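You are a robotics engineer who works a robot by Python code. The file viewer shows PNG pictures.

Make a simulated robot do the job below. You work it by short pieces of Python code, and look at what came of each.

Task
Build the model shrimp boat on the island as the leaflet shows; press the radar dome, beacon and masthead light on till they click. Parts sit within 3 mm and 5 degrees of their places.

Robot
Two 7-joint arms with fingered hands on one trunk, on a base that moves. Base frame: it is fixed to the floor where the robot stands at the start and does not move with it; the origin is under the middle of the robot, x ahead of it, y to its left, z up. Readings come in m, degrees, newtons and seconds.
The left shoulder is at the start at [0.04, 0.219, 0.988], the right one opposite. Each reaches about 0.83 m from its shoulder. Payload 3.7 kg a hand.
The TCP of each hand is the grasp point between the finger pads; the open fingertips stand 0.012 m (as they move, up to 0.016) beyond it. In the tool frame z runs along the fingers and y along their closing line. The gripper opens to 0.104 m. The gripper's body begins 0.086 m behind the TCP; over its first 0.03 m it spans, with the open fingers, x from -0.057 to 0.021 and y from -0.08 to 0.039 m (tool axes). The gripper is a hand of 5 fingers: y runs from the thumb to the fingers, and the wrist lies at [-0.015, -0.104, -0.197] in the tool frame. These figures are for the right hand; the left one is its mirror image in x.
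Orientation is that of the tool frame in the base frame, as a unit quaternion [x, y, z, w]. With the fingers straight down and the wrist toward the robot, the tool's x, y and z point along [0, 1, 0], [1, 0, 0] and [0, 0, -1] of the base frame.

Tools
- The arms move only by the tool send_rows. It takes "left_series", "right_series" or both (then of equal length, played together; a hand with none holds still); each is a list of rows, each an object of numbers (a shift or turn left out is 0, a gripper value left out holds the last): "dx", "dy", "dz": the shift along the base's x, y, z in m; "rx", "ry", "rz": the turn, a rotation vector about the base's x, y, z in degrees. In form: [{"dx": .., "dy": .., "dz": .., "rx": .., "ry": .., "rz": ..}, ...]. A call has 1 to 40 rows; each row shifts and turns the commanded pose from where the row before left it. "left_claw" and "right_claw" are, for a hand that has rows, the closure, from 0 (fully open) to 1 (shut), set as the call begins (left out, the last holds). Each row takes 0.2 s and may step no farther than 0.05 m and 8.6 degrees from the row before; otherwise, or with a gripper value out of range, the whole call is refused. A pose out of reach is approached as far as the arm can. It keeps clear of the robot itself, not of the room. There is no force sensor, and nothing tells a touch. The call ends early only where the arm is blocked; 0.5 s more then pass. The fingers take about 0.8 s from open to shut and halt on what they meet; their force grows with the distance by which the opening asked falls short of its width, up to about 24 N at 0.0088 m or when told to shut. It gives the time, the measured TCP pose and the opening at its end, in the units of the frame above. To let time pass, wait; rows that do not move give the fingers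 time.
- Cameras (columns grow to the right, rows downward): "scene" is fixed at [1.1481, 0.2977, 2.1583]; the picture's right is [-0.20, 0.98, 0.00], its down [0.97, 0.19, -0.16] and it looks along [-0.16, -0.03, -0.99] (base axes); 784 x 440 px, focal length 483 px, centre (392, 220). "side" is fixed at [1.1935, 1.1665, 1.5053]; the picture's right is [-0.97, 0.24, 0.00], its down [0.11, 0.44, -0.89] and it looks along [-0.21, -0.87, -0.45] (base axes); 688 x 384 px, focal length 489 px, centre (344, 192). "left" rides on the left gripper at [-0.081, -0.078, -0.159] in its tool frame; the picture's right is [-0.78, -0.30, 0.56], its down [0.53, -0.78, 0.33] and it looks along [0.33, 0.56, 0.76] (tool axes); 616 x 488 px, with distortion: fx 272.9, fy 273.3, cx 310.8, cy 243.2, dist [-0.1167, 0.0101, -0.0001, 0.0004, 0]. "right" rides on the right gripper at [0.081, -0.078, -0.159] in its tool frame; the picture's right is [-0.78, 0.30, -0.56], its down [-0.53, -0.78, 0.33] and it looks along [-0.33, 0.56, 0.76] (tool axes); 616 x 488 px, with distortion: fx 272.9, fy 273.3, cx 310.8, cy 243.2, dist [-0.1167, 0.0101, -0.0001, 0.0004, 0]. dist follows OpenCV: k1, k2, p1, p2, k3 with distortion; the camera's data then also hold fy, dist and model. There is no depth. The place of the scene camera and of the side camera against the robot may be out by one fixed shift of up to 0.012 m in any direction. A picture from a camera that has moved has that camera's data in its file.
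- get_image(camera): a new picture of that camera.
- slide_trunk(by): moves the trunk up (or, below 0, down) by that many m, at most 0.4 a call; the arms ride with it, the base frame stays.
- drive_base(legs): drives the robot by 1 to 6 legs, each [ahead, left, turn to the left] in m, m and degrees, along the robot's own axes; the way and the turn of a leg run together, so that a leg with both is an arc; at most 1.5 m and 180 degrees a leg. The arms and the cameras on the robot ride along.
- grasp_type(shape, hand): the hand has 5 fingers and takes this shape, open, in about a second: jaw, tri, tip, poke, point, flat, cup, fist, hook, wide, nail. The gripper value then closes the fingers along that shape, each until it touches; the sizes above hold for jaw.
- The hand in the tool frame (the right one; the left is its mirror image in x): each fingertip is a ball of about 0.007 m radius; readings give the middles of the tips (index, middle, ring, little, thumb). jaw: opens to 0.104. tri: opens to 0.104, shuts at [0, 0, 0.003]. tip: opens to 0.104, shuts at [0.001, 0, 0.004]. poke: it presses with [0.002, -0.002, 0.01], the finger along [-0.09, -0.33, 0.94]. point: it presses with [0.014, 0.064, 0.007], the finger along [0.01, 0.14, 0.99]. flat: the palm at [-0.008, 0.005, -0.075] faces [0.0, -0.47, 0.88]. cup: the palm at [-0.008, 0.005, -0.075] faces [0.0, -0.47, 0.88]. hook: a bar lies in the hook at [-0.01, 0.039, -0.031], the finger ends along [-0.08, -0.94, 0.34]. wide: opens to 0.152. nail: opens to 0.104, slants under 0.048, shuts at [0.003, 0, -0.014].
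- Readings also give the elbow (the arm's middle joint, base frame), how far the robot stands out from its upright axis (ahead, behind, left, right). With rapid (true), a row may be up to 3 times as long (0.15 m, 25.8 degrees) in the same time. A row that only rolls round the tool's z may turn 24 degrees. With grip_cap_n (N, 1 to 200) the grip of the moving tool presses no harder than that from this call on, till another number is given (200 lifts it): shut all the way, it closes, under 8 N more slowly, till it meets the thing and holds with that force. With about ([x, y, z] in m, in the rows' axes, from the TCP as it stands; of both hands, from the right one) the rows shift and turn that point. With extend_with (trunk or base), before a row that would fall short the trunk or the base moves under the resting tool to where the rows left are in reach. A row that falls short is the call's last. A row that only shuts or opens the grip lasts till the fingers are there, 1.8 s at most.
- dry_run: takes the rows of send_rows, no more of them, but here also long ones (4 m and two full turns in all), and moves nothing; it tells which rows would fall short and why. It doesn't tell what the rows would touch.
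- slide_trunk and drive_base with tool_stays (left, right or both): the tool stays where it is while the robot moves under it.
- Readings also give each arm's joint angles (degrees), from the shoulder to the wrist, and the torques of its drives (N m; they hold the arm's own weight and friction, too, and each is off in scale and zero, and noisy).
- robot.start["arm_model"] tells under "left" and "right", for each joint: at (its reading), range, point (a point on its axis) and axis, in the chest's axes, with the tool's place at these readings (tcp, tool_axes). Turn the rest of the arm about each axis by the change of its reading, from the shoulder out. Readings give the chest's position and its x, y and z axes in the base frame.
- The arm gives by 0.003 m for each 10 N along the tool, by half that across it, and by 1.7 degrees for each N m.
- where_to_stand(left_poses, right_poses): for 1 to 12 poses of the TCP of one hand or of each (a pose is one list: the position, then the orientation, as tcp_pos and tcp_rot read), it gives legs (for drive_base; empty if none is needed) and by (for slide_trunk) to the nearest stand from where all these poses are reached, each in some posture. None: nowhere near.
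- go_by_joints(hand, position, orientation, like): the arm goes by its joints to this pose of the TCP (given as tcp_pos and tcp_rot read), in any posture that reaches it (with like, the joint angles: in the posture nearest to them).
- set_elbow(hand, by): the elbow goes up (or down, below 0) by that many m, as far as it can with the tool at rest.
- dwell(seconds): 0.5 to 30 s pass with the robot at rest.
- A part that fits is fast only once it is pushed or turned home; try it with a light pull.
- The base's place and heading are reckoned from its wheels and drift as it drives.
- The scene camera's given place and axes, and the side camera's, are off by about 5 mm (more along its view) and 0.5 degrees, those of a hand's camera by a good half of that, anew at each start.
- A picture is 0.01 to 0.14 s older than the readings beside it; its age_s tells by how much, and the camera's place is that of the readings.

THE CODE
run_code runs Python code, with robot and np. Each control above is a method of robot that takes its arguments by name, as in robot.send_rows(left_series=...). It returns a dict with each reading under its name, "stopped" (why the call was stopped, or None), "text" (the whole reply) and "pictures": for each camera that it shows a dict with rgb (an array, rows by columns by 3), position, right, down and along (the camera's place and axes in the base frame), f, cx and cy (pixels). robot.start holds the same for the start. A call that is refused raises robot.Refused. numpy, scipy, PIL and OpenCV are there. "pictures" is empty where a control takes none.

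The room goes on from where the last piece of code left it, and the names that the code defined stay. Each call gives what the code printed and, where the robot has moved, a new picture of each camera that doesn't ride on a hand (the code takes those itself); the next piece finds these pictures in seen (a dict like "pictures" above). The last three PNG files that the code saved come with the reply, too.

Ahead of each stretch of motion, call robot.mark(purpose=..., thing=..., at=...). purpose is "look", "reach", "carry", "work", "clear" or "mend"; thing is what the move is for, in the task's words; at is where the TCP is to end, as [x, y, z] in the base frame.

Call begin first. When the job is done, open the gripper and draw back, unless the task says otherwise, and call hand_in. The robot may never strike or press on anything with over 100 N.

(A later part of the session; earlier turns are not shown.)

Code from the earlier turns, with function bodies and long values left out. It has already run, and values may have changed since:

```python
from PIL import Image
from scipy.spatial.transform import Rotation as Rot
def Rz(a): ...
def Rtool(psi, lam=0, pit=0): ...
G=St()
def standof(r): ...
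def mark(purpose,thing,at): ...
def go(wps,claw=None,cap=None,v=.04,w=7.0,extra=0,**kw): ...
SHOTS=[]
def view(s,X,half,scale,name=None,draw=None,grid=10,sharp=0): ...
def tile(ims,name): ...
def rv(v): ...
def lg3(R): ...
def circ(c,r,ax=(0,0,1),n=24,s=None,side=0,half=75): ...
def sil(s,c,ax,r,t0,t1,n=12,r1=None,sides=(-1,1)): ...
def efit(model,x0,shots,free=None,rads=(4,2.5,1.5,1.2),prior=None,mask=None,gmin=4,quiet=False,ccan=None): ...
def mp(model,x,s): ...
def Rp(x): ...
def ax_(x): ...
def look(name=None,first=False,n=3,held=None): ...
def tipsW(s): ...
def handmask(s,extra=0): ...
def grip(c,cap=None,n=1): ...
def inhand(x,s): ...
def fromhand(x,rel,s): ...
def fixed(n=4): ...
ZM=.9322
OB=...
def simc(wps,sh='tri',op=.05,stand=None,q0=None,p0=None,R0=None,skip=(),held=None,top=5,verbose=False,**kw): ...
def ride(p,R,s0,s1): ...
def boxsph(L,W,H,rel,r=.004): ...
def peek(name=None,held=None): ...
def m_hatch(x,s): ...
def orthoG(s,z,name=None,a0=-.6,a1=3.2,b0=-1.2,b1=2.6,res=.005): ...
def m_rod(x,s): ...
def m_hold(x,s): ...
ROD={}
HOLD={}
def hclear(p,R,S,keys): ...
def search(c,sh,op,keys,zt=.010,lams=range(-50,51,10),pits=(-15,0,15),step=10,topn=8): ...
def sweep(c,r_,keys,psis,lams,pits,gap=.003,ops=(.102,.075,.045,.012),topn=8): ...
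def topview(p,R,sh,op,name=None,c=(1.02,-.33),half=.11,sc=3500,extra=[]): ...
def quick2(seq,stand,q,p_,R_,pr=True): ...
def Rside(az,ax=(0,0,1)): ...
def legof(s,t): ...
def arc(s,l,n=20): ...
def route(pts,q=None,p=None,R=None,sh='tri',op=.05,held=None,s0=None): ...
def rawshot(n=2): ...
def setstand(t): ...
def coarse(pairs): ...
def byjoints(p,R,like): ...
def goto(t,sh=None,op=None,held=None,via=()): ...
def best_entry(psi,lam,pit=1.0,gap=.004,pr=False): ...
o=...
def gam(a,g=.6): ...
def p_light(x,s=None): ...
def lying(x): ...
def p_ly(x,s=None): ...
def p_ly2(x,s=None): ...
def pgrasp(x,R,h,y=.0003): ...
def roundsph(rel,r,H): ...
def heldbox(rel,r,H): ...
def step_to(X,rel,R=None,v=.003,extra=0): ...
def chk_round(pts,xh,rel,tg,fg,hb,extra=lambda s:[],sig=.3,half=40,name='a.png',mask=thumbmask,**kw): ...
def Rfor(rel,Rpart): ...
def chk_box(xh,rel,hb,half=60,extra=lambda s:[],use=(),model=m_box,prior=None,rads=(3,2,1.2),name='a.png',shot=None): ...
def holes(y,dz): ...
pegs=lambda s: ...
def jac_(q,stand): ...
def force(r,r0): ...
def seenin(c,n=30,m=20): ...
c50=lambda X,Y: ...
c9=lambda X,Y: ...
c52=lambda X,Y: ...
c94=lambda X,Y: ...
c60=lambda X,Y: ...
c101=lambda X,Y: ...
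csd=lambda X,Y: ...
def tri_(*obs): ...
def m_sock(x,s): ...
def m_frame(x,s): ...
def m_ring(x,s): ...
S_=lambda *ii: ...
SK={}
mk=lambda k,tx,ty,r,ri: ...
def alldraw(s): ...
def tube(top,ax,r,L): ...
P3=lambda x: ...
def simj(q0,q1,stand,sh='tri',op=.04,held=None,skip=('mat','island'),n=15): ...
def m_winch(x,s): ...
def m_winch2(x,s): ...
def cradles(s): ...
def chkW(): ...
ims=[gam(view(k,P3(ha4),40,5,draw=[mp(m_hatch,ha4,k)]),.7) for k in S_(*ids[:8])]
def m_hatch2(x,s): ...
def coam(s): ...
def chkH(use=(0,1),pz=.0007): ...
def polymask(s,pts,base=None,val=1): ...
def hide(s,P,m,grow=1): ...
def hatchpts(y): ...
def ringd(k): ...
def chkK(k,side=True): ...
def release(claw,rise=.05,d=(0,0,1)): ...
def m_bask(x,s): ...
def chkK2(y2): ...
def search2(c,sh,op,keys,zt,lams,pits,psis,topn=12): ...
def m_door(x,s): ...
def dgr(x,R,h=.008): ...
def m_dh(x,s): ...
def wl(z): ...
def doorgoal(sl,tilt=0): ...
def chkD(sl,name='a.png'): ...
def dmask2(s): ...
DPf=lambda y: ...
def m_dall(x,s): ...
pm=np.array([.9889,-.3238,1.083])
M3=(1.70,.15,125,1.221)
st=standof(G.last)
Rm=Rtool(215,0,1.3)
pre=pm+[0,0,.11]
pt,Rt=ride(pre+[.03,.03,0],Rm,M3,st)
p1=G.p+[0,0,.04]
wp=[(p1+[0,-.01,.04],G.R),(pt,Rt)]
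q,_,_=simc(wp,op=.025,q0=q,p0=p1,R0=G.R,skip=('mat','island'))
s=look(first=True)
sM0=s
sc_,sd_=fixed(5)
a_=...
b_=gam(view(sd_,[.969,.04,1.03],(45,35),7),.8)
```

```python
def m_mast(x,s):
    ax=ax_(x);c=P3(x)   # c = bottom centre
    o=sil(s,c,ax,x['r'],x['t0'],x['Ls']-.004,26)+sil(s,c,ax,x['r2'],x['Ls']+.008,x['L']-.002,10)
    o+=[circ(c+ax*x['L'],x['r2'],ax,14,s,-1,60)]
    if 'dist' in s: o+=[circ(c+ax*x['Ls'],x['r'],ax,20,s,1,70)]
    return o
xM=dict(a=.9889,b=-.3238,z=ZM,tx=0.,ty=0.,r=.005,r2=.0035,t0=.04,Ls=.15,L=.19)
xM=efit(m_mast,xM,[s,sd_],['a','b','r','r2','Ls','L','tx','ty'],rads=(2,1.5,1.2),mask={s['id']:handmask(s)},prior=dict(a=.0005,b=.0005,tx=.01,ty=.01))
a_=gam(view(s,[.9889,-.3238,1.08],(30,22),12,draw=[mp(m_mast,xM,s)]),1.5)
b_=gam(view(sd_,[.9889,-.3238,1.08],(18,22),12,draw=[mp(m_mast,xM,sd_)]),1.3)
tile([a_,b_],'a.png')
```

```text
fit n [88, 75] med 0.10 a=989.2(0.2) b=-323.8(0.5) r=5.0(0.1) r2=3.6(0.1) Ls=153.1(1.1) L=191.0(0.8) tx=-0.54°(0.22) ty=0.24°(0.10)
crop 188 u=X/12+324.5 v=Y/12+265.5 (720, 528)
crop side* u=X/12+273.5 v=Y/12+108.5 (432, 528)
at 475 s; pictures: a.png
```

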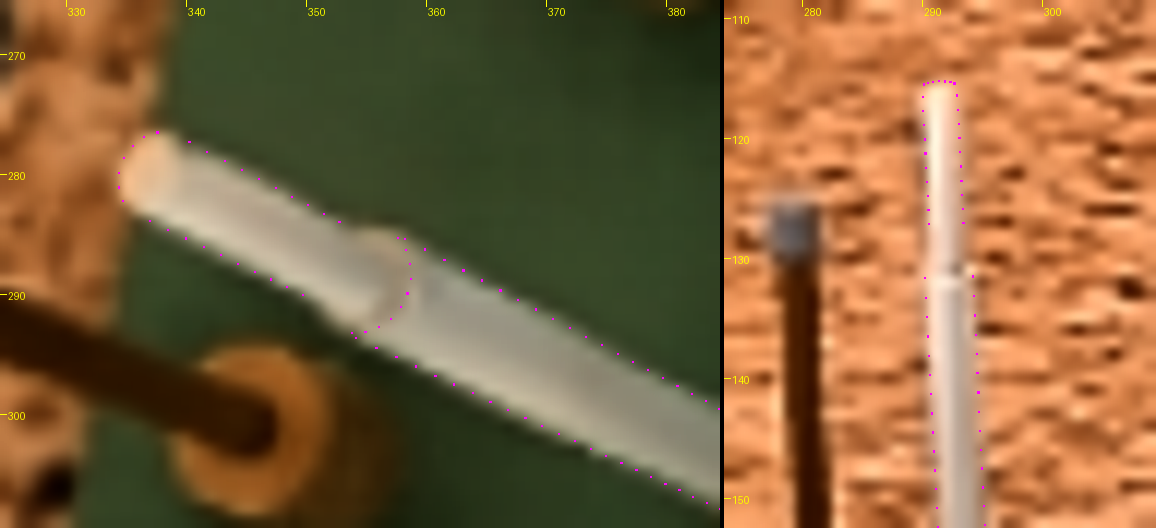

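```python
Rm=Rtool(215,0,1.3)
def rodgrasp(c,R,y=.001): return np.array(c)-R@[-.0002,y,.004]
cm=np.array([.9894,-.3232,1.072]);pgm=rodgrasp(cm,Rm)
wp=[(pgm+[.004,.004,.075],Rm),(pgm+[0,0,.05],Rm),(pgm,Rm)]
simc(wp,op=.027,skip=('mat','island'),v=.025)
mark('reach','mast',pgm)
go(wp,v=.025)
s=look();print(pgm)
xM2=efit(m_rod,dict(ROD['mast'],t1=.09),[s],['a','b'],rads=(2,1.5,1.2),mask={s['id']:handmask(s)},prior=dict(a=.001,b=.001))
gam(view(s,[.9889,-.3238,1.06],(70,55),7,draw=[mp(m_mast,xM,s),tipsW(s)]),.8).save('a.png')
```

```text
rows 7 margin [ 46.  75.  69.  66.  81.  46. 123.] dmax 0.529 end q [118.  58.  78.  70. -79. -56. -49.] sw -72 | mast/middle@4 8.5 out2/thumb@6 36.8 boomcap/ring@6 43.6 boom/ring@6 44.6 out1/little@6 60.1
t 476.6 stop None tcp [ 0.9903 -0.3227  1.0764] [-145.12   -0.01    1.34] err [-0.1  0.   0.4] w 0.0277 J [117.8, 57.8, 77.6, 70.6, -79.3, -56.0, -49.1] sw -72 d 0.521 leaf 0.468 stand [  1.694   0.145 124.77    1.22 ]
shot 189 {'g': 489, 'd': 0} med 0.07 sd [0.15 0.08 0.09] TCP [ 0.9902 -0.3212  1.0761] [-145.12    0.05    1.34] vs cmd [-0.25  1.55  0.1 ] [-0.06  0.01 -0.12]
[ 0.9904 -0.3227  1.076 ]
fit n [60] med 0.09 a=989.2(0.2) b=-324.8(1.1)
crop 189 u=X/7+253.5 v=Y/7+244.5 (980, 770)
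at 477 s; pictures: scene, side, a.png
```

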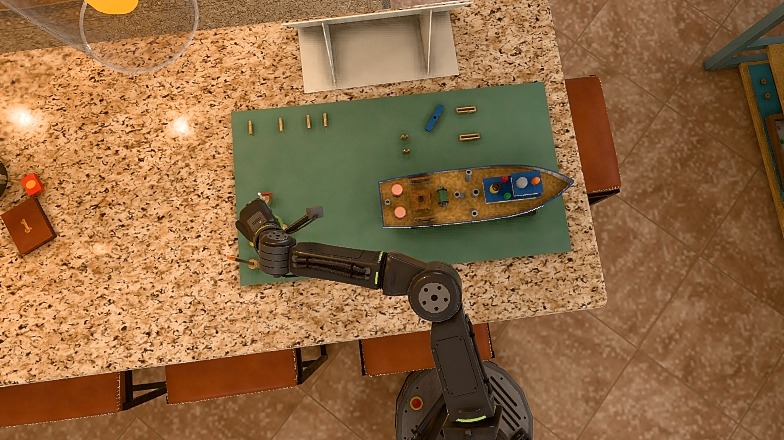

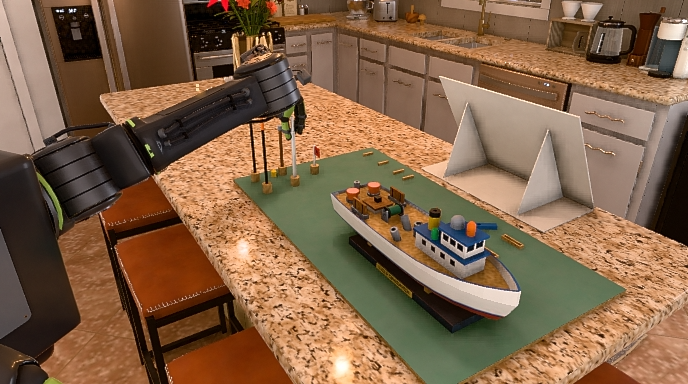

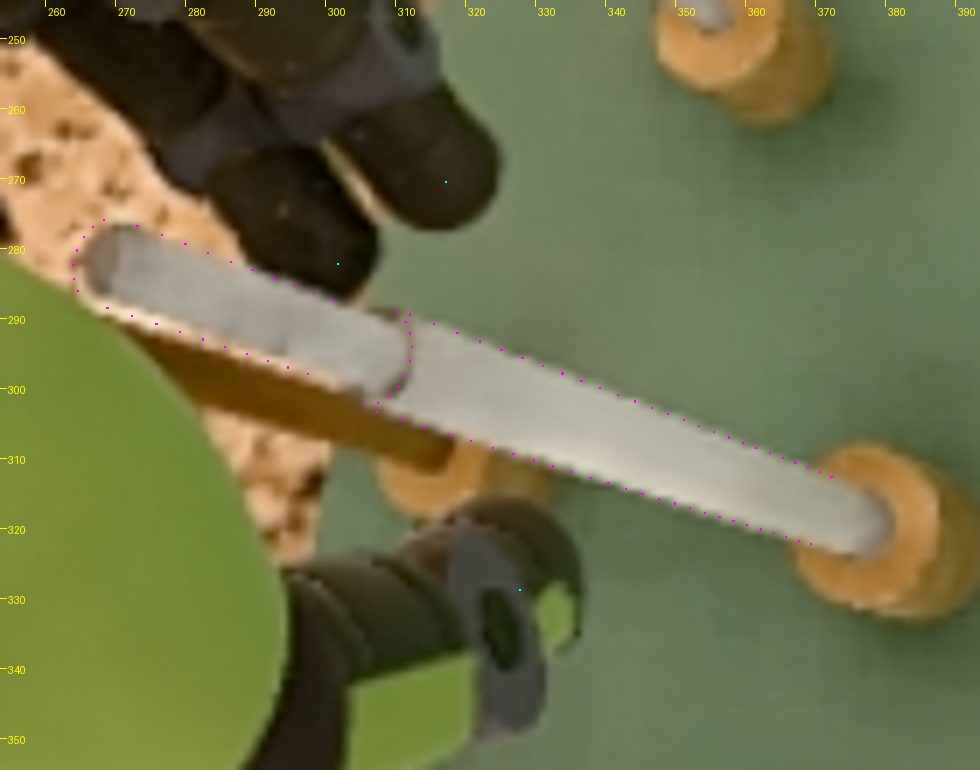

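```python
sM1=s
xM=efit(m_mast,xM,[sM0,sM1,sd_],['a','b','r','r2','Ls','L','tx','ty'],rads=(2,1.5,1.2),mask={k['id']:handmask(k) for k in (sM0,sM1)},prior=dict(a=.0005,b=.0005,tx=.01,ty=.01))
cm=P3(xM)+ax_(xM)*.14;print(cm,G.R.T@(cm-G.p))
```

```text
fit n [89, 72, 75] med 0.12 a=989.2(0.1) b=-323.8(0.4) r=5.0(0.0) r2=3.6(0.1) Ls=151.6(0.5) L=190.0(0.4) tx=-0.39°(0.19) ty=0.18°(0.07)
[ 0.9897 -0.3228  1.0722] [0.0011 0.0013 0.0039]
at 477 s; pictures: none, as the robot has not moved
```

```python
grip(1,5,n=5)
s=look()
gam(view(s,[.9889,-.3238,1.06],(70,55),7,draw=[mp(m_mast,xM,s),tipsW(s)]),.8).save('a.png')
```

```text
t 478.7 stop None tcp [ 0.9901 -0.3212  1.0765] [-145.12    0.09    1.3 ] err [-0.  -0.   0.4] w 0.0002 J [117.8, 57.8, 77.5, 70.6, -79.3, -56.0, -49.0] sw -72 d 0.521 leaf 0.468 stand [  1.695   0.146 124.776   1.22 ]
tips [[-0.0091, 0.0032, 0.0039], [0.0076, 0.0046, 0.0042], [0.0252, -0.0067, -0.0611], [0.036, -0.0072, -0.0669], [-0.0004, -0.0114, 0.0024]]
shot 190 {'g': 555, 'd': 0} med 0.06 sd [0.13 0.08 0.08] TCP [ 0.9901 -0.3212  1.0766] [-145.1     0.08    1.37] vs cmd [-0.03 -0.04  0.55] [-0.04  0.    0.01]
crop 190 u=X/7+253.5 v=Y/7+244.5 (980, 770)
at 479 s; pictures: scene, side, a.png
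```

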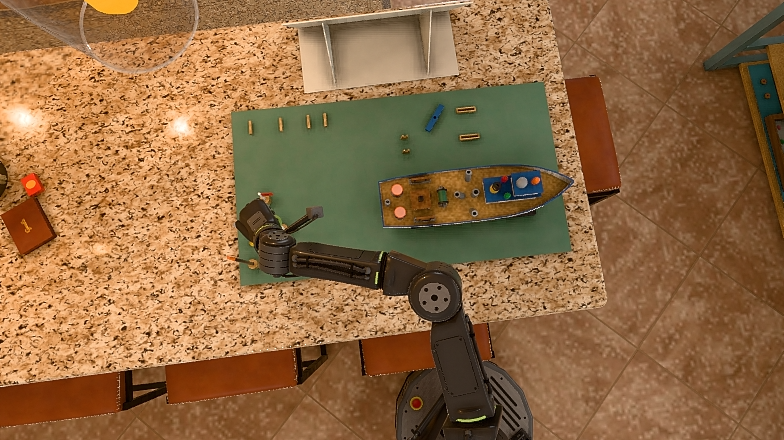

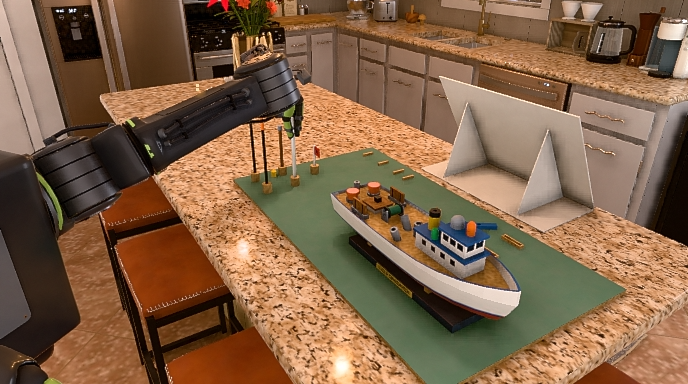

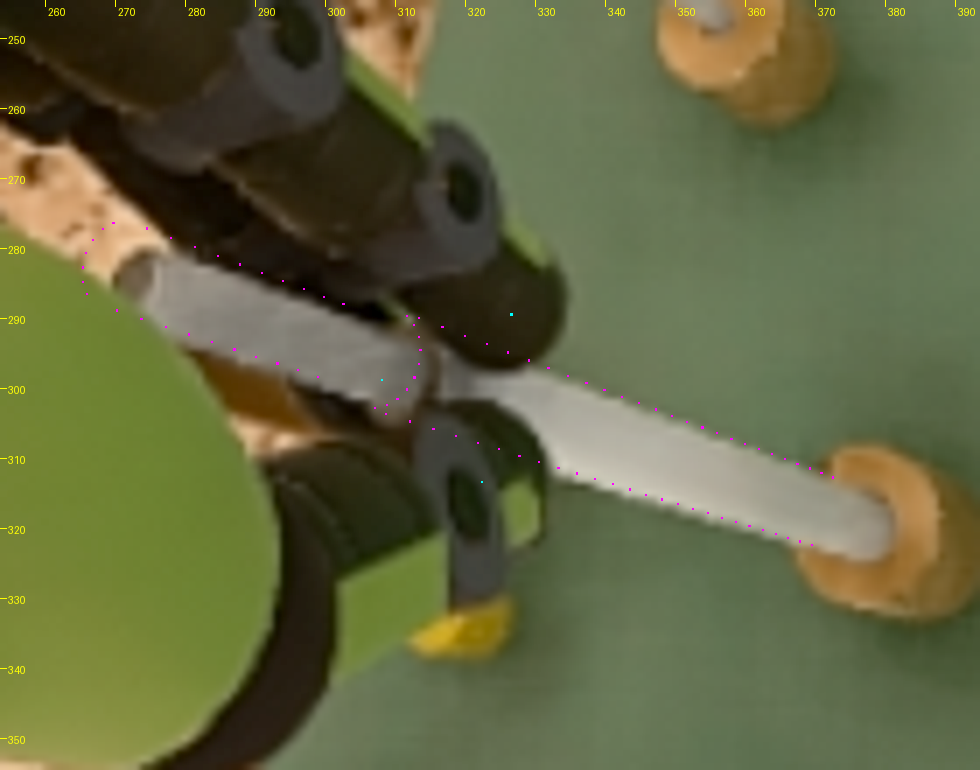

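```python
ps=np.array([.9692,.1528,1.076+.0853]);mark('carry','mast',ps)
p0=G.p.copy();sh_=G.R@[.0005,.001,0];sh_[2]=0
go([(p0+sh_+[0,0,.004],G.R),(p0+sh_+[0,0,.045],G.R)],v=.01)
s=look();sc_,sd_=fixed(5);print(G.last['left_fingertips'])
xh=dict(xM);xh['z']+=.045
a_=gam(view(s,[.9889,-.3238,1.07],(75,50),6,draw=[mp(m_mast,xh,s)]),.8)
b_=gam(view(sd_,[.9889,-.3238,1.04],(25,50),6,draw=[mp(m_mast,xh,sd_)]),1)
tile([a_,b_],'a.png')
```

```text
t 480.1 stop None tcp [ 0.9902 -0.3213  1.121 ] [-144.96   -0.02    1.34] err [ 0.6  0.9 -0.6] w 0.0002 J [120.0, 57.4, 68.9, 68.2, -80.3, -62.1, -44.8] sw -77 d 0.528 leaf 0.478 stand [  1.695   0.146 124.783   1.22 ]
shot 191 {'g': 584, 'd': 0} med 0.05 sd [0.13 0.09 0.09] TCP [ 0.9904 -0.3223  1.1216] [-145.08    0.14    1.37] vs cmd [ 0.76 -0.14 -0.  ] [-0.05 -0.03  0.03]
[[-0.0091, 0.0032, 0.0039], [0.0087, 0.0058, 0.0042], [0.0248, -0.006, -0.0607], [0.036, -0.0072, -0.0669], [-0.0002, -0.0113, 0.0029]]
crop 191 u=X/6+271.5 v=Y/6+257.5 (900, 600)
crop side* u=X/6+267.5 v=Y/6+95.5 (300, 600)
at 480 s; pictures: scene, side, a.png
```

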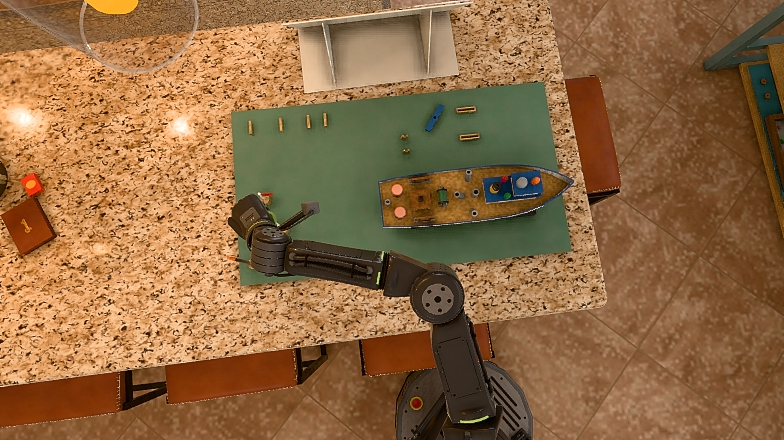

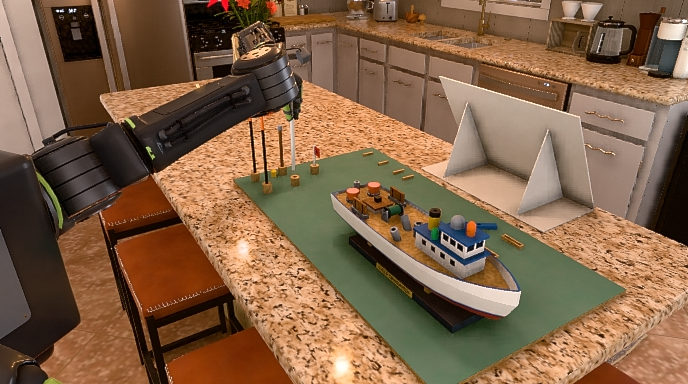

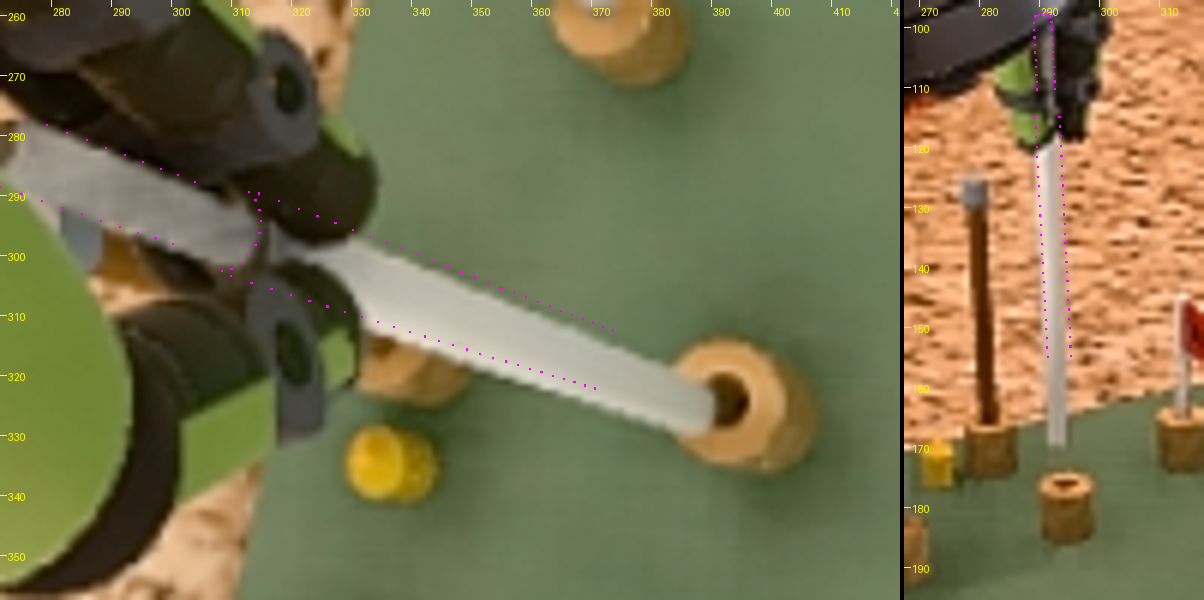

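```python
def m_mh(x,s):
    ax=ax_(x);c=P3(x)
    if 'dist' in s:
        return sil(s,c,ax,x['r'],.003,.122,30)+[circ(c,x['r'],ax,20,s,1,70)]+sil(s,c,ax,x['r2'],x['Ls']+.012,x['L']-.006,8)+[circ(c+ax*x['L'],x['r2'],ax,10,s,-1,45)]
    return sil(s,c,ax,x['r'],.003,.12,30)+[circ(c,x['r'],ax,14,s,1,55)]
xh=dict(xM);xh.update(z=ZM+.045,a=.9935,b=-.3235,ty=np.radians(-1.3),tx=0.)
for pr in (dict(z=.0005),dict(z=.01)):
    y=efit(m_mh,xh,[s,sd_],['a','b','z','tx','ty'],rads=(2,1.5,1.2),prior=pr)
y2=efit(m_mh,dict(y,z=ZM+.045),[s],['a','b','tx','ty'],rads=(1.5,1.2))
a_=gam(view(s,[.9889,-.3238,1.08],(75,40),7,draw=[mp(m_mh,y,s)]),.8)
b_=gam(view(sd_,[.9889,-.3238,1.02],(15,40),7,draw=[mp(m_mh,y,sd_)]),1)
tile([a_,b_],'a.png');print(inhand(y,s))
# holder as reference
h=efit(m_hold,HOLD['mast'],[s],['a','b'],rads=(1.5,1.2));h=efit(m_hold,HOLD['mast'],[sd_],['a','z'],rads=(1.5,1.2));print(HOLD['mast'])
```

```text
fit n [87, 65] med 0.14 a=992.7(0.1) b=-321.8(0.3) z=978.8(0.6) tx=0.09°(0.14) ty=-0.82°(0.05)
fit n [87, 65] med 0.14 a=992.7(0.1) b=-321.7(0.3) z=978.9(0.6) tx=0.07°(0.14) ty=-0.81°(0.05)
fit n [90] med 0.12 a=992.6(0.1) b=-322.4(0.2) tx=-0.41°(0.08) ty=-0.68°(0.04)
crop 191 u=X/7+265.5 v=Y/7+265.5 (1050, 560)
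crop side* u=X/7+277.5 v=Y/7+112.5 (210, 560)
(array([ 0.0005, -0.0057,  0.1426]), array([[ 0.5725, -0.8199, -0.0047],
       [-0.8193, -0.5723,  0.0362],
       [-0.0324, -0.0168, -0.9993]]))
fit n [49] med 0.25 a=989.4(0.2) b=-323.9(0.2)
fit n [52] med 0.14 a=989.1(0.4) z=955.7(0.4)
{'a': 0.9890111780711501, 'b': -0.3238054138458423, 'z': 0.9560384784006744, 'r': 0.011988493352063057}
at 480 s; pictures: a.png
```

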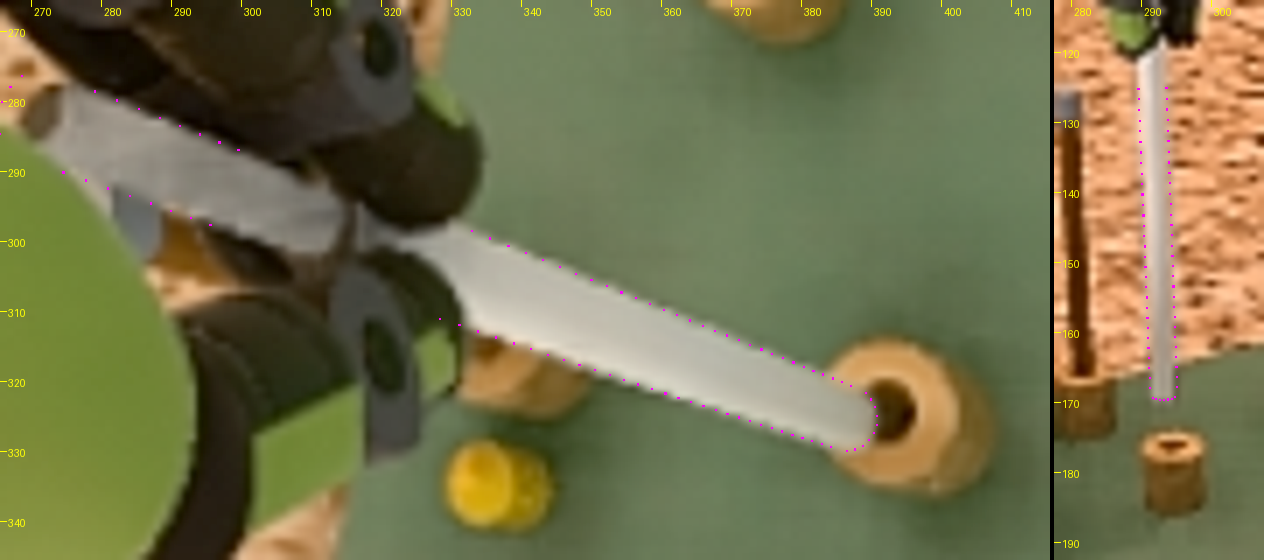

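```python
xh=dict(y,L=.1884,Ls=.150);relM=inhand(xh,s)
OB.pop('mast')
def heldrod(rel,L,r,n=25): return np.array([np.r_[rel[0]+rel[1][:,2]*t,r] for t in np.linspace(r,L,n)])
heldM=heldrod(relM,.188,.005)
def rodR(R0,rel,axis,dpsi=0):
    R=Rz(dpsi).as_matrix()@R0;a=R@rel[1][:,2];k=np.cross(a,axis);sn=np.linalg.norm(k);return rv(k/(sn+1e-12)*np.arctan2(sn,a@axis))@R
RgM=rodR(G.R,relM,np.array([0,0,1.]),-25);tgM=P3(SK['mast']);pgM=tgM-RgM@relM[0];print(pgM)
wp=[(G.p+[0,.02,.03],G.R),(np.array([.98,-.15,pgM[2]+.025]),rv(lg3(RgM@G.R.T)*.4)@G.R),(pgM+[0,-.04,.026],RgM),(pgM+[0,0,.008],RgM)]
q,_,_=simc(wp,op=.002,held=heldM,skip=('mat','island'),v=.035,verbose=True)
simc([(pgM+[0,0,-.027],RgM)],op=.027,q0=q,p0=pgM+[0,0,.008],R0=RgM,skip=('mat','island'));
```

```text
[0.9687 0.1526 1.1871]
0 [ 0.99  -0.314  1.137] [120.  56.  67.  69. -81. -64. -44.] -78
1 [ 0.99  -0.292  1.16 ] [120.  52.  65.  71. -82. -66. -43.] -79
2 [ 0.989 -0.264  1.178] [120.  48.  65.  74. -83. -68. -44.] -80
3 [ 0.986 -0.232  1.193] [119.  43.  64.  78. -84. -70. -44.] -81
4 [ 0.983 -0.198  1.205] [118.  38.  65.  80. -84. -71. -44.] -81
5 [ 0.981 -0.164  1.211] [117.  34.  65.  83. -85. -72. -44.] -82
6 [ 0.979 -0.131  1.212] [115.  29.  67.  86. -85. -73. -44.] -83
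7 [ 0.977 -0.098  1.213] [113.  25.  68.  89. -85. -73. -44.] -84
8 [ 0.975 -0.064  1.213] [111.  20.  68.  90. -85. -74. -43.] -86
9 [ 0.973 -0.029  1.213] [110.  16.  69.  92. -85. -74. -41.] -87
10 [0.972 0.005 1.213] [108.  12.  69.  92. -85. -74. -39.] -89
11 [0.97  0.04  1.213] [107.   9.  70.  92. -85. -75. -37.] -90
12 [0.969 0.073 1.213] [106.   5.  70.  92. -85. -75. -35.] -92
13 [0.969 0.106 1.213] [105.   2.  70.  91. -85. -75. -32.] -93
14 [0.969 0.137 1.204] [103.  -1.  71.  91. -85. -74. -29.] -95
15 [0.969 0.153 1.195] [101.  -3.  71.  91. -85. -74. -27.] -96
rows 16 margin [ 50.  20.  76.  52.  79.  40. 128.] dmax 0.526 end q [101.  -3.  71.  91. -85. -74. -27.] sw -96 | ms/held@15 8.0 cabin/held@15 13.5 bs/held@14 22.4 winch/held@12 23.5 funnel/held@15 25.7
rows 1 margin [ 72.  19.  73.  50.  83.  44. 144.] dmax 0.444 end q [ 98.  -4.  74.  94. -81. -71. -28.] sw -96 | funnel/thumb@0 66.3 dome/thumb@0 89.9 green/thumb@0 92.2 red/index@0 93.0 whroof/index@0 94.9
at 480 s; pictures: none, as the robot has not moved
```

```python
go(wp,v=.035)
r00=G.last
hbM=np.array([relM[0]+relM[1]@[.005*np.cos(t),.005*np.sin(t),z] for t in np.arange(8)*np.pi/4 for z in (0,.15)])
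def chkrod(model,xh,rel,sk,hb,name='a.png',useside=True,half=26,zsig=.0004):
    s=look(held=hb);sd=fixed(5)[1];y0=fromhand(xh,rel,s);y0['yaw']=0
    y=efit(model,y0,[s],['a','b','z','tx','ty'],rads=(1.5,1.2),prior=dict(a=.002,b=.002,z=zsig,tx=.02,ty=.02))
    RP_=np.array([P3(y)+Rp(y)@[xh['r']*np.cos(t),xh['r']*np.sin(t),z] for t in np.arange(8)*np.pi/4 for z in (0,.15)])
    f=efit(m_sock,SK[sk],[s],['a','b'],rads=(1.5,1.2),mask={s['id']:hide(s,RP_,handmask(s))},prior=dict(a=.001,b=.001))
    Rs=Rp(SK[sk])
    for nm,k in (('rigid',y0),('fit',y)): print(nm,'bottom vs socket (socket axes) map',np.round(Rs.T@(P3(k)-P3(SK[sk]))*1e3,2),'seen',np.round(Rs.T@(P3(k)-P3(f))*1e3,2),'tilt',np.round(np.degrees(Rs.T@ax_(k))[:2],2))
    a_=gam(view(s,P3(SK[sk]),half,int(390/half),draw=[mp(model,y,s),mp(m_sock,SK[sk],s)]),.8)
    b_=gam(view(sd,P3(SK[sk])+[0,0,.012],(13,22),17,draw=[mp(model,y,sd),mp(m_sock,SK[sk],sd)]),.9)
    tile([a_,b_],name);return y,s,sd
y,s,sd_=chkrod(m_mh,xh,relM,'mast',hbM)
```

```text
t 483.8 stop None tcp [0.9685 0.1519 1.1951] [-169.83   -0.39    1.99] err [-0.3 -0.6 -0. ] w 0.0002 J [99.2, -1.7, 68.4, 91.3, -82.5, -76.5, -26.3] sw -100 d 0.455 leaf 0.500 stand [  1.695   0.146 124.766   1.223]
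shot 192 {'g': 433, 'd': 56} med 0.08 sd [0.08 0.12 0.06] TCP [0.9673 0.1534 1.1962] [-169.72   -0.33    1.94] vs cmd [-1.42  0.83  1.07] [ 0.08 -0.13  0.34]
fit n [89] med 0.13 a=968.8(0.2) b=153.5(0.2) z=1053.4(0.4) tx=-0.29°(0.11) ty=-0.39°(0.09)
fit n [25] med 0.26 a=969.1(0.2) b=152.3(0.2)
rigid bottom vs socket (socket axes) map [-1.11  1.03  9.07] seen [-0.98  1.6   9.07] tilt [-0.13 -0.08]
fit bottom vs socket (socket axes) map [-0.38  0.71  9.  ] seen [-0.26  1.28  9.  ] tilt [-0.39  0.29]
crop 192 u=X/15+361.5 v=Y/15+300.5 (780, 780)
crop side* u=X/17+404.5 v=Y/17+194.5 (442, 748)
at 484 s; pictures: scene, side, a.png
```

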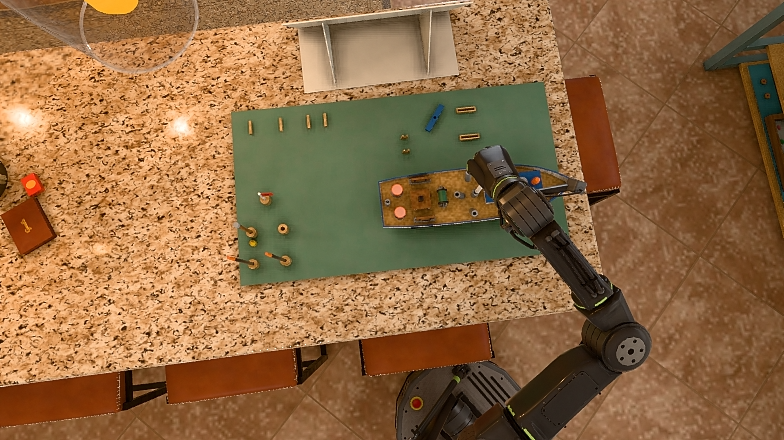

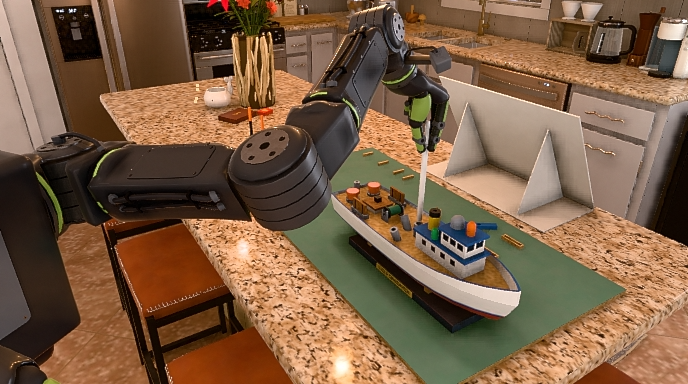

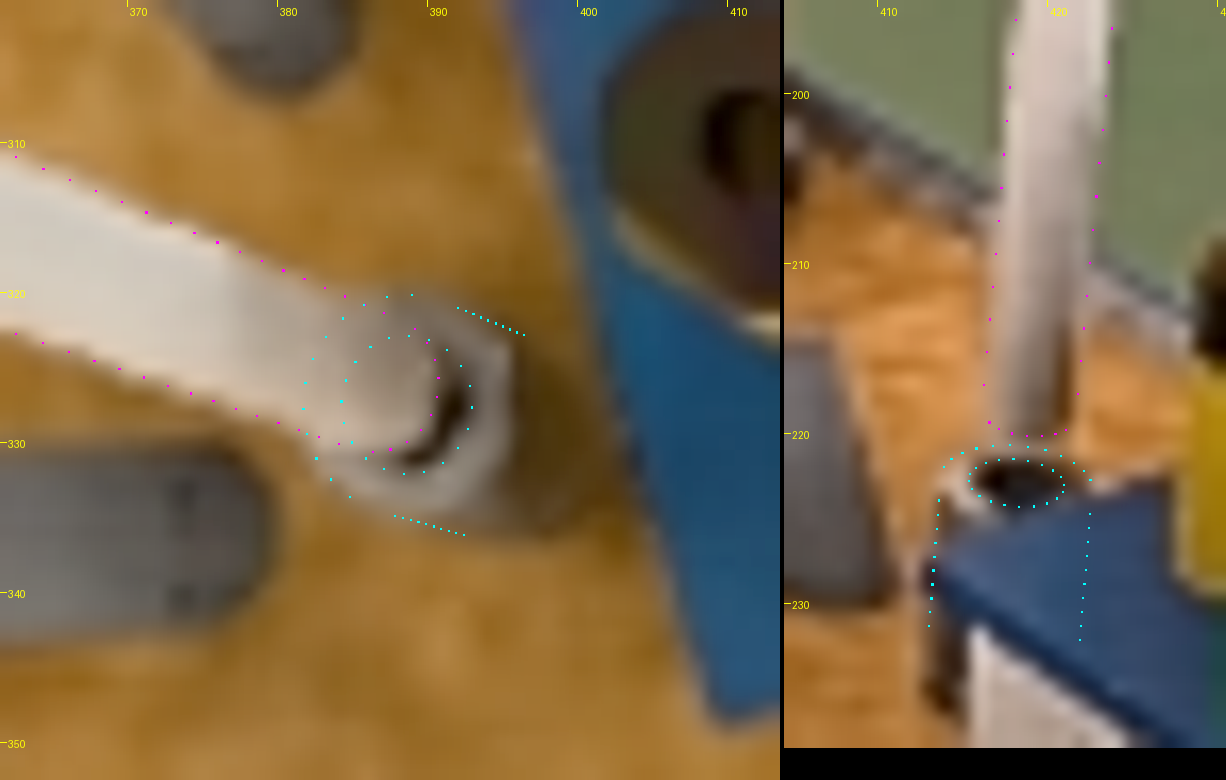

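```python
xh=dict(y);relM=inhand(xh,s)
go([(G.p+[.0002,-.0007,-.0073],G.R)],v=.004)
y,s,sd_=chkrod(m_mh,xh,relM,'mast',hbM);print(force(G.last,r00))
```

```text
t 485.3 stop None tcp [0.9677 0.1505 1.1885] [-169.71   -0.45    1.89] err [ 0.2 -2.2 -0.4] w 0.0009 J [96.2, -0.6, 66.1, 91.8, -79.4, -78.9, -26.3] sw -103 d 0.453 leaf 0.495 stand [  1.694   0.147 124.823   1.221]
shot 193 {'g': 395, 'd': 55} med 0.07 sd [0.08 0.1  0.06] TCP [0.9668 0.1516 1.1884] [-169.78   -0.38    1.83] vs cmd [-0.65 -1.07 -0.54] [ 0.07 -0.1  -0.06]
fit n [87] med 0.20 a=966.1(0.2) b=152.7(0.3) z=1045.6(0.4) tx=-0.03°(0.13) ty=0.58°(0.10)
fit n [25] med 0.23 a=968.9(0.2) b=152.6(0.3)
rigid bottom vs socket (socket axes) map [-0.6  -0.89  1.16] seen [-0.28 -0.64  1.16] tilt [-0.48  0.23]
fit bottom vs socket (socket axes) map [-3.12 -0.11  1.18] seen [-2.81  0.15  1.18] tilt [0.58 0.03]
crop 193 u=X/15+360.5 v=Y/15+299.5 (780, 780)
crop side* u=X/17+404.5 v=Y/17+194.5 (442, 748)
(array([-1.4, -1.2, -0.7]), np.float64(-0.5))
at 485 s; pictures: scene, side, a.png
```

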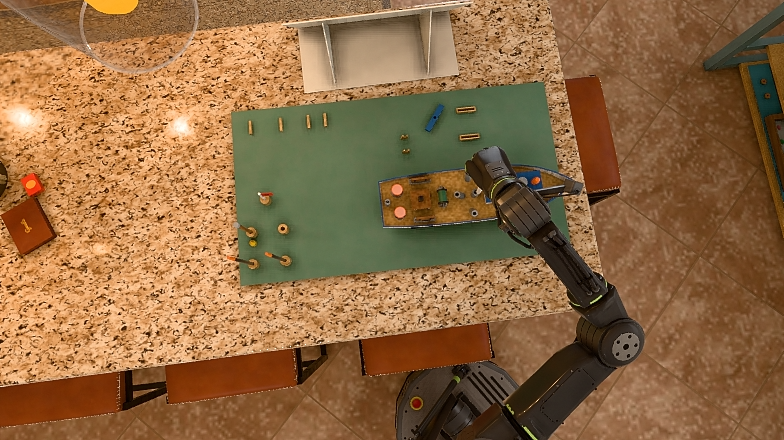

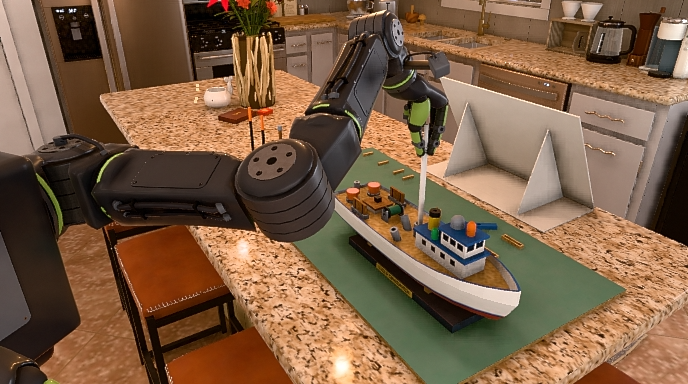

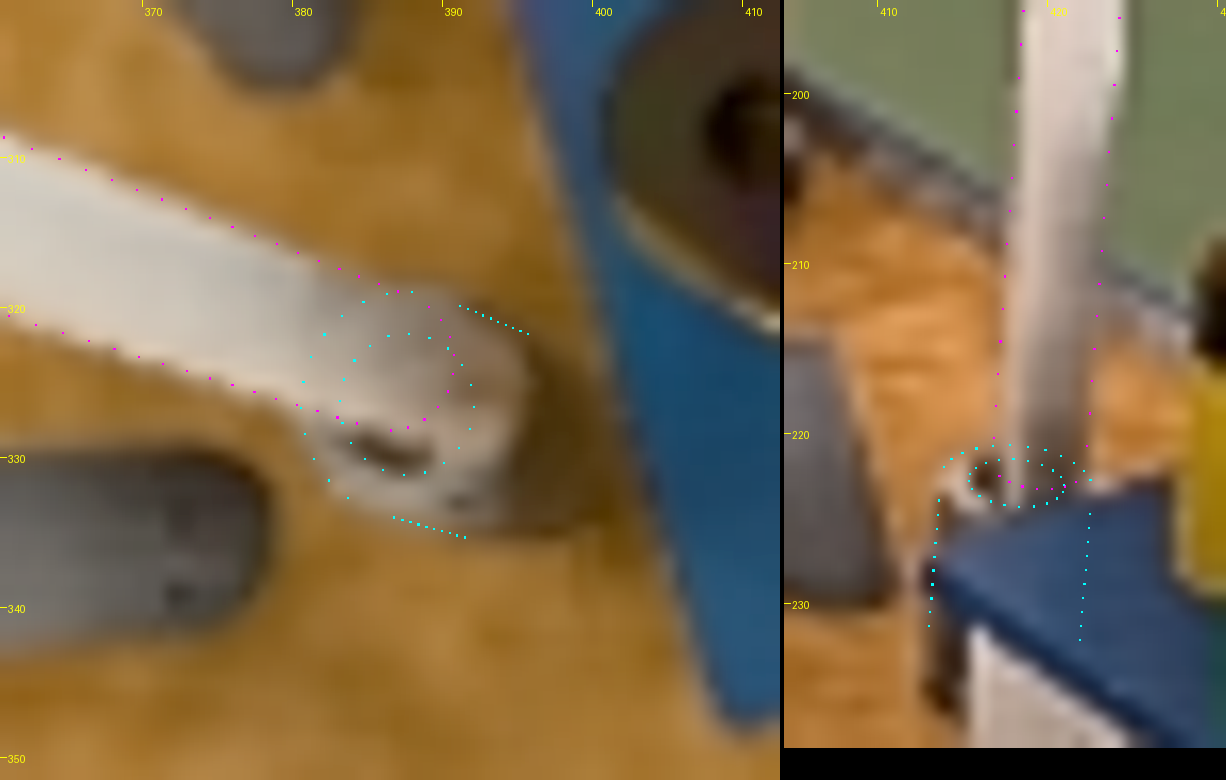

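```python
s2=look(held=hbM);sc_,sd_=fixed(6);print(G.last['left_fingertips'],SHOTS[192]['tips'] if 'tips' in SHOTS[192] else '',s2['tips'])
ims=[gam(view(k,(335,300),(75,42),6),.8) for k in (S_(192),s2)] if callable(S_) else []
o=Image.new('RGB',(900,1010));o.paste(ims[0],(0,0));o.paste(ims[1],(0,505));o.save('a.png')
gam(view(sc_,[.969,.153,1.08],25,14,draw=[mp(m_sock,SK['mast'],sc_),mp(m_mh,y,sc_)]),.9).save('b.png')
```

```text
shot 194 {'g': 391, 'd': 57} med 0.06 sd [0.08 0.1  0.06] TCP [0.9668 0.1516 1.1884] [-169.78   -0.38    1.83] vs cmd [-0.02 -0.01 -0.  ] [ 0. -0.  0.]
[[-0.0094, 0.0043, 0.0042], [0.009, 0.0064, 0.0039], [0.0248, -0.006, -0.0607], [0.036, -0.0072, -0.0669], [0.0007, -0.0094, 0.003]] [[-0.0091  0.0032  0.0039]
 [ 0.0075  0.0046  0.0037]
 [ 0.0248 -0.006  -0.0607]
 [ 0.036  -0.0072 -0.0669]
 [-0.0002 -0.0113  0.0029]] [[-0.0094  0.0043  0.0042]
 [ 0.009   0.0064  0.0039]
 [ 0.0248 -0.006  -0.0607]
 [ 0.036  -0.0072 -0.0669]
 [ 0.0007 -0.0094  0.003 ]]
Traceback (most recent call last):
  File "code319", line 2, in <module>
    ims=[gam(view(k,(335,300),(75,42),6),.8) for k in (S_(192),s2)] if callable(S_) else []
             ~~~~^^^^^^^^^^^^^^^^^^^^^^^
  File "code19", line 41, in view
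    H,W=s['rgb'].shape[:2];x0,y0=int(max(0,uv[0]-hx)),int(max(0,uv[1]-hy));x1,y1=int(min(W,uv[0]+hx)),int(min(H,uv[1]+hy))
        ~^^^^^^^
TypeError: list indices must be integers or slices, not str
at 485 s; pictures: none, as the robot has not moved
```

```python
ims=[gam(view(k,(335,300),(75,42),6),.8) for k in (SHOTS[192],s2)]
o=Image.new('RGB',(900,1010));o.paste(ims[0],(0,0));o.paste(ims[1],(0,505));o.save('a.png')
gam(view(sc_,[.969,.153,1.08],25,14,draw=[mp(m_sock,SK['mast'],sc_),mp(m_mh,y,sc_)]),.9).save('b.png')
```

```text
crop 192 u=X/6+259.5 v=Y/6+257.5 (900, 504)
crop 194 u=X/6+259.5 v=Y/6+257.5 (900, 504)
crop scene* u=X/14+452.5 v=Y/14+162.5 (700, 700)
at 485 s; pictures: a.png, b.png
```

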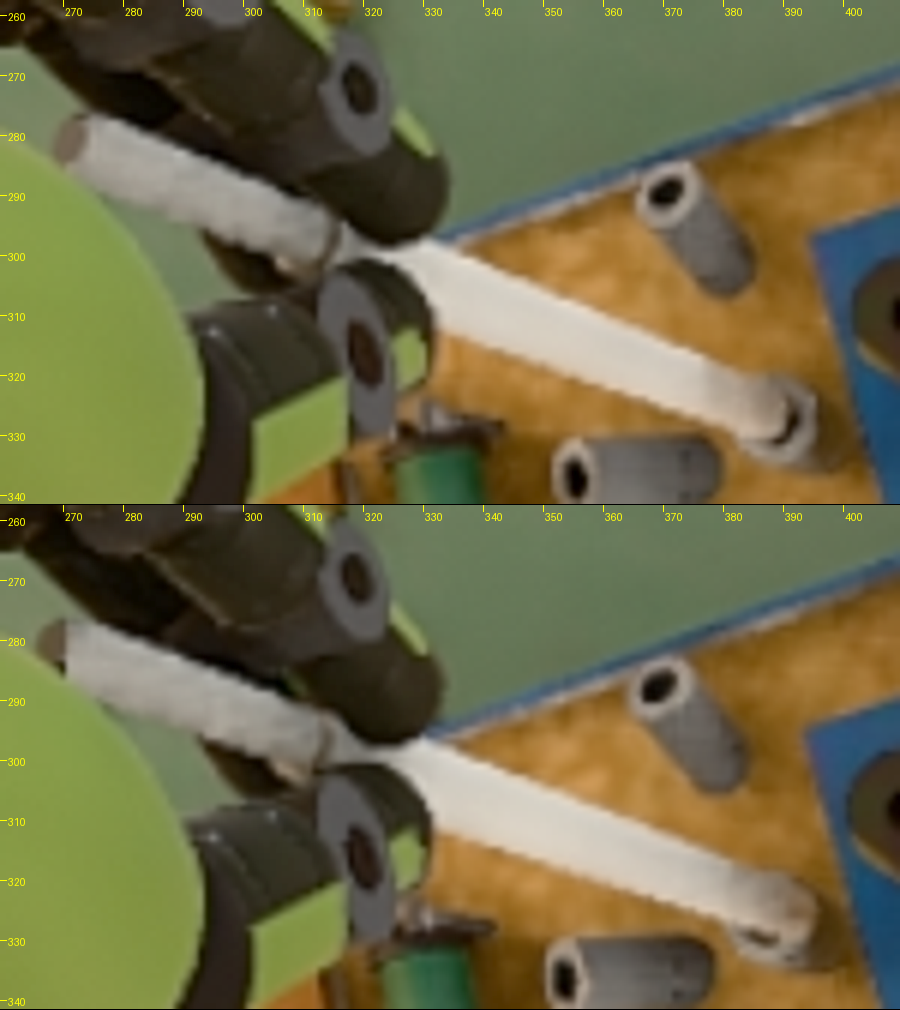

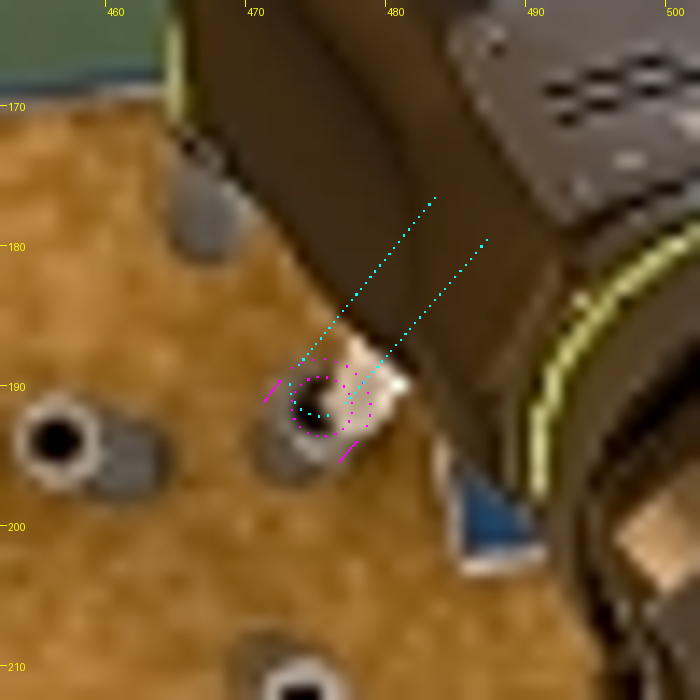

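```python
def m_mh(x,s):
    ax=ax_(x);c=P3(x)
    if 'dist' in s:
        return sil(s,c,ax,x['r'],.015,.122,30)+[circ(c,x['r'],ax,20,s,1,70)]+sil(s,c,ax,x['r2'],x['Ls']+.012,x['L']-.006,8)+[circ(c+ax*x['L'],x['r2'],ax,14,s,-1,45),circ(c+ax*x['L'],x['r2'],ax,14,s,1,45)]
    if s['id'].startswith('scene'): return sil(s,c,ax,x['r'],.005,.02,6)+[circ(c,x['r'],ax,10,s,-1,40)]
    return sil(s,c,ax,x['r'],.012,.12,30)
ya=dict(y,b=.1570,a=.9655,tx=np.radians(2),ty=np.radians(.6))
y1=efit(m_mh,ya,[s2,sd_],['a','b','z','tx','ty'],rads=(2,1.5,1.2),prior=dict(z=.001))
y2=efit(m_mh,y1,[s2],['a','b','z','tx','ty'],rads=(1.5,1.2),prior=dict(z=.001))
a_=gam(view(s2,(330,300),(72,40),7,draw=[mp(m_mh,y1,s2)]),.8)
b_=gam(view(sc_,[.969,.153,1.05],14,20,draw=[mp(m_sock,SK['mast'],sc_),mp(m_mh,y1,sc_)]),.9)
tile([a_,b_],'a.png');print(inhand(y1,s2)[0],relM[0])
```

```text
fit n [98, 59] med 0.14 a=969.0(0.3) b=156.9(0.4) z=1043.0(1.3) tx=2.75°(0.24) ty=-1.43°(0.18)
fit n [99] med 0.17 a=969.0(0.2) b=156.9(0.3) z=1043.0(0.9) tx=2.77°(0.18) ty=-1.45°(0.14)
crop 194 u=X/7+257.5 v=Y/7+259.5 (1008, 560)
crop scene* u=X/20+460.5 v=Y/20+175.5 (560, 560)
[-0.0038 -0.0077  0.1452] [ 0.001  -0.0064  0.1427]
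at 485 s; pictures: a.png
```

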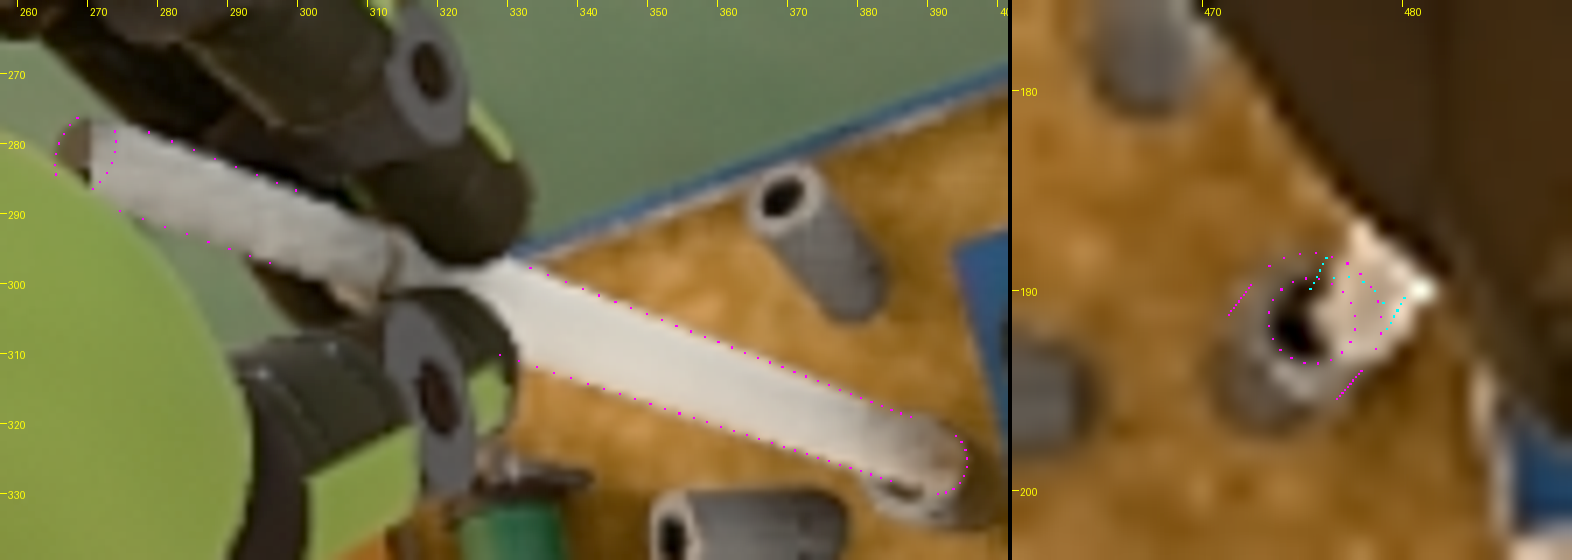

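```python
y=efit(m_mh,dict(y1,z=1.0444),[s2,sd_],['a','b','tx','ty'],rads=(1.5,1.2))
xh=dict(y);relM=inhand(xh,s2);hbM=np.array([relM[0]+relM[1]@[.005*np.cos(t),.005*np.sin(t),z] for t in np.arange(8)*np.pi/4 for z in (0,.15)])
RgM=rodR(G.R,relM,np.array([0,0,1.]));pgM=tgM-RgM@relM[0];print(pgM,G.p)
mark('mend','mast',pgM+[0,0,.004])
go([(G.p+[0,0,.003],G.R),(pgM+[0,0,.004],RgM)],v=.002,w=1.2)
y,s,sd_=chkrod(m_mh,xh,relM,'mast',hbM);print(G.last['left_fingertips'])
```

```text
fit n [99, 59] med 0.14 a=969.3(0.1) b=157.2(0.2) tx=2.52°(0.07) ty=-1.25°(0.07)
[0.9699 0.1535 1.1885] [0.9668 0.1516 1.1884]
t 486.8 stop None tcp [0.9709 0.1542 1.191 ] [-169.83    2.02    3.47] err [ 1.   0.7 -1.5] w 0.0002 J [91.8, -0.9, 61.5, 93.2, -77.0, -81.1, -25.9] sw -110 d 0.448 leaf 0.502 stand [  1.694   0.147 124.832   1.223]
shot 195 {'g': 466, 'd': 70} med 0.08 sd [0.07 0.09 0.06] TCP [0.9705 0.1539 1.1918] [-169.92    2.06    3.4 ] vs cmd [ 0.59  0.36 -0.67] [-0.16 -0.13 -0.02]
fit n [50] med 0.24 a=970.7(0.3) b=153.5(0.3) z=1047.6(0.4) tx=0.13°(0.13) ty=-0.42°(0.11)
fit n [25] med 0.17 a=968.6(0.4) b=152.5(0.5)
rigid bottom vs socket (socket axes) map [ 0.92 -0.04  3.33] seen [1.57 0.31 3.33] tilt [-0.13  0.16]
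fit bottom vs socket (socket axes) map [1.49 0.66 3.23] seen [2.13 1.   3.23] tilt [-0.42 -0.13]
crop 195 u=X/15+365.5 v=Y/15+297.5 (780, 780)
crop side* u=X/17+404.5 v=Y/17+194.5 (442, 748)
[[-0.0089, 0.0032, 0.0035], [0.0092, 0.0053, 0.0039], [0.0252, -0.0045, -0.064], [0.0374, -0.0067, -0.0689], [0.0005, -0.0094, 0.0023]]
at 487 s; pictures: scene, side, a.png
```

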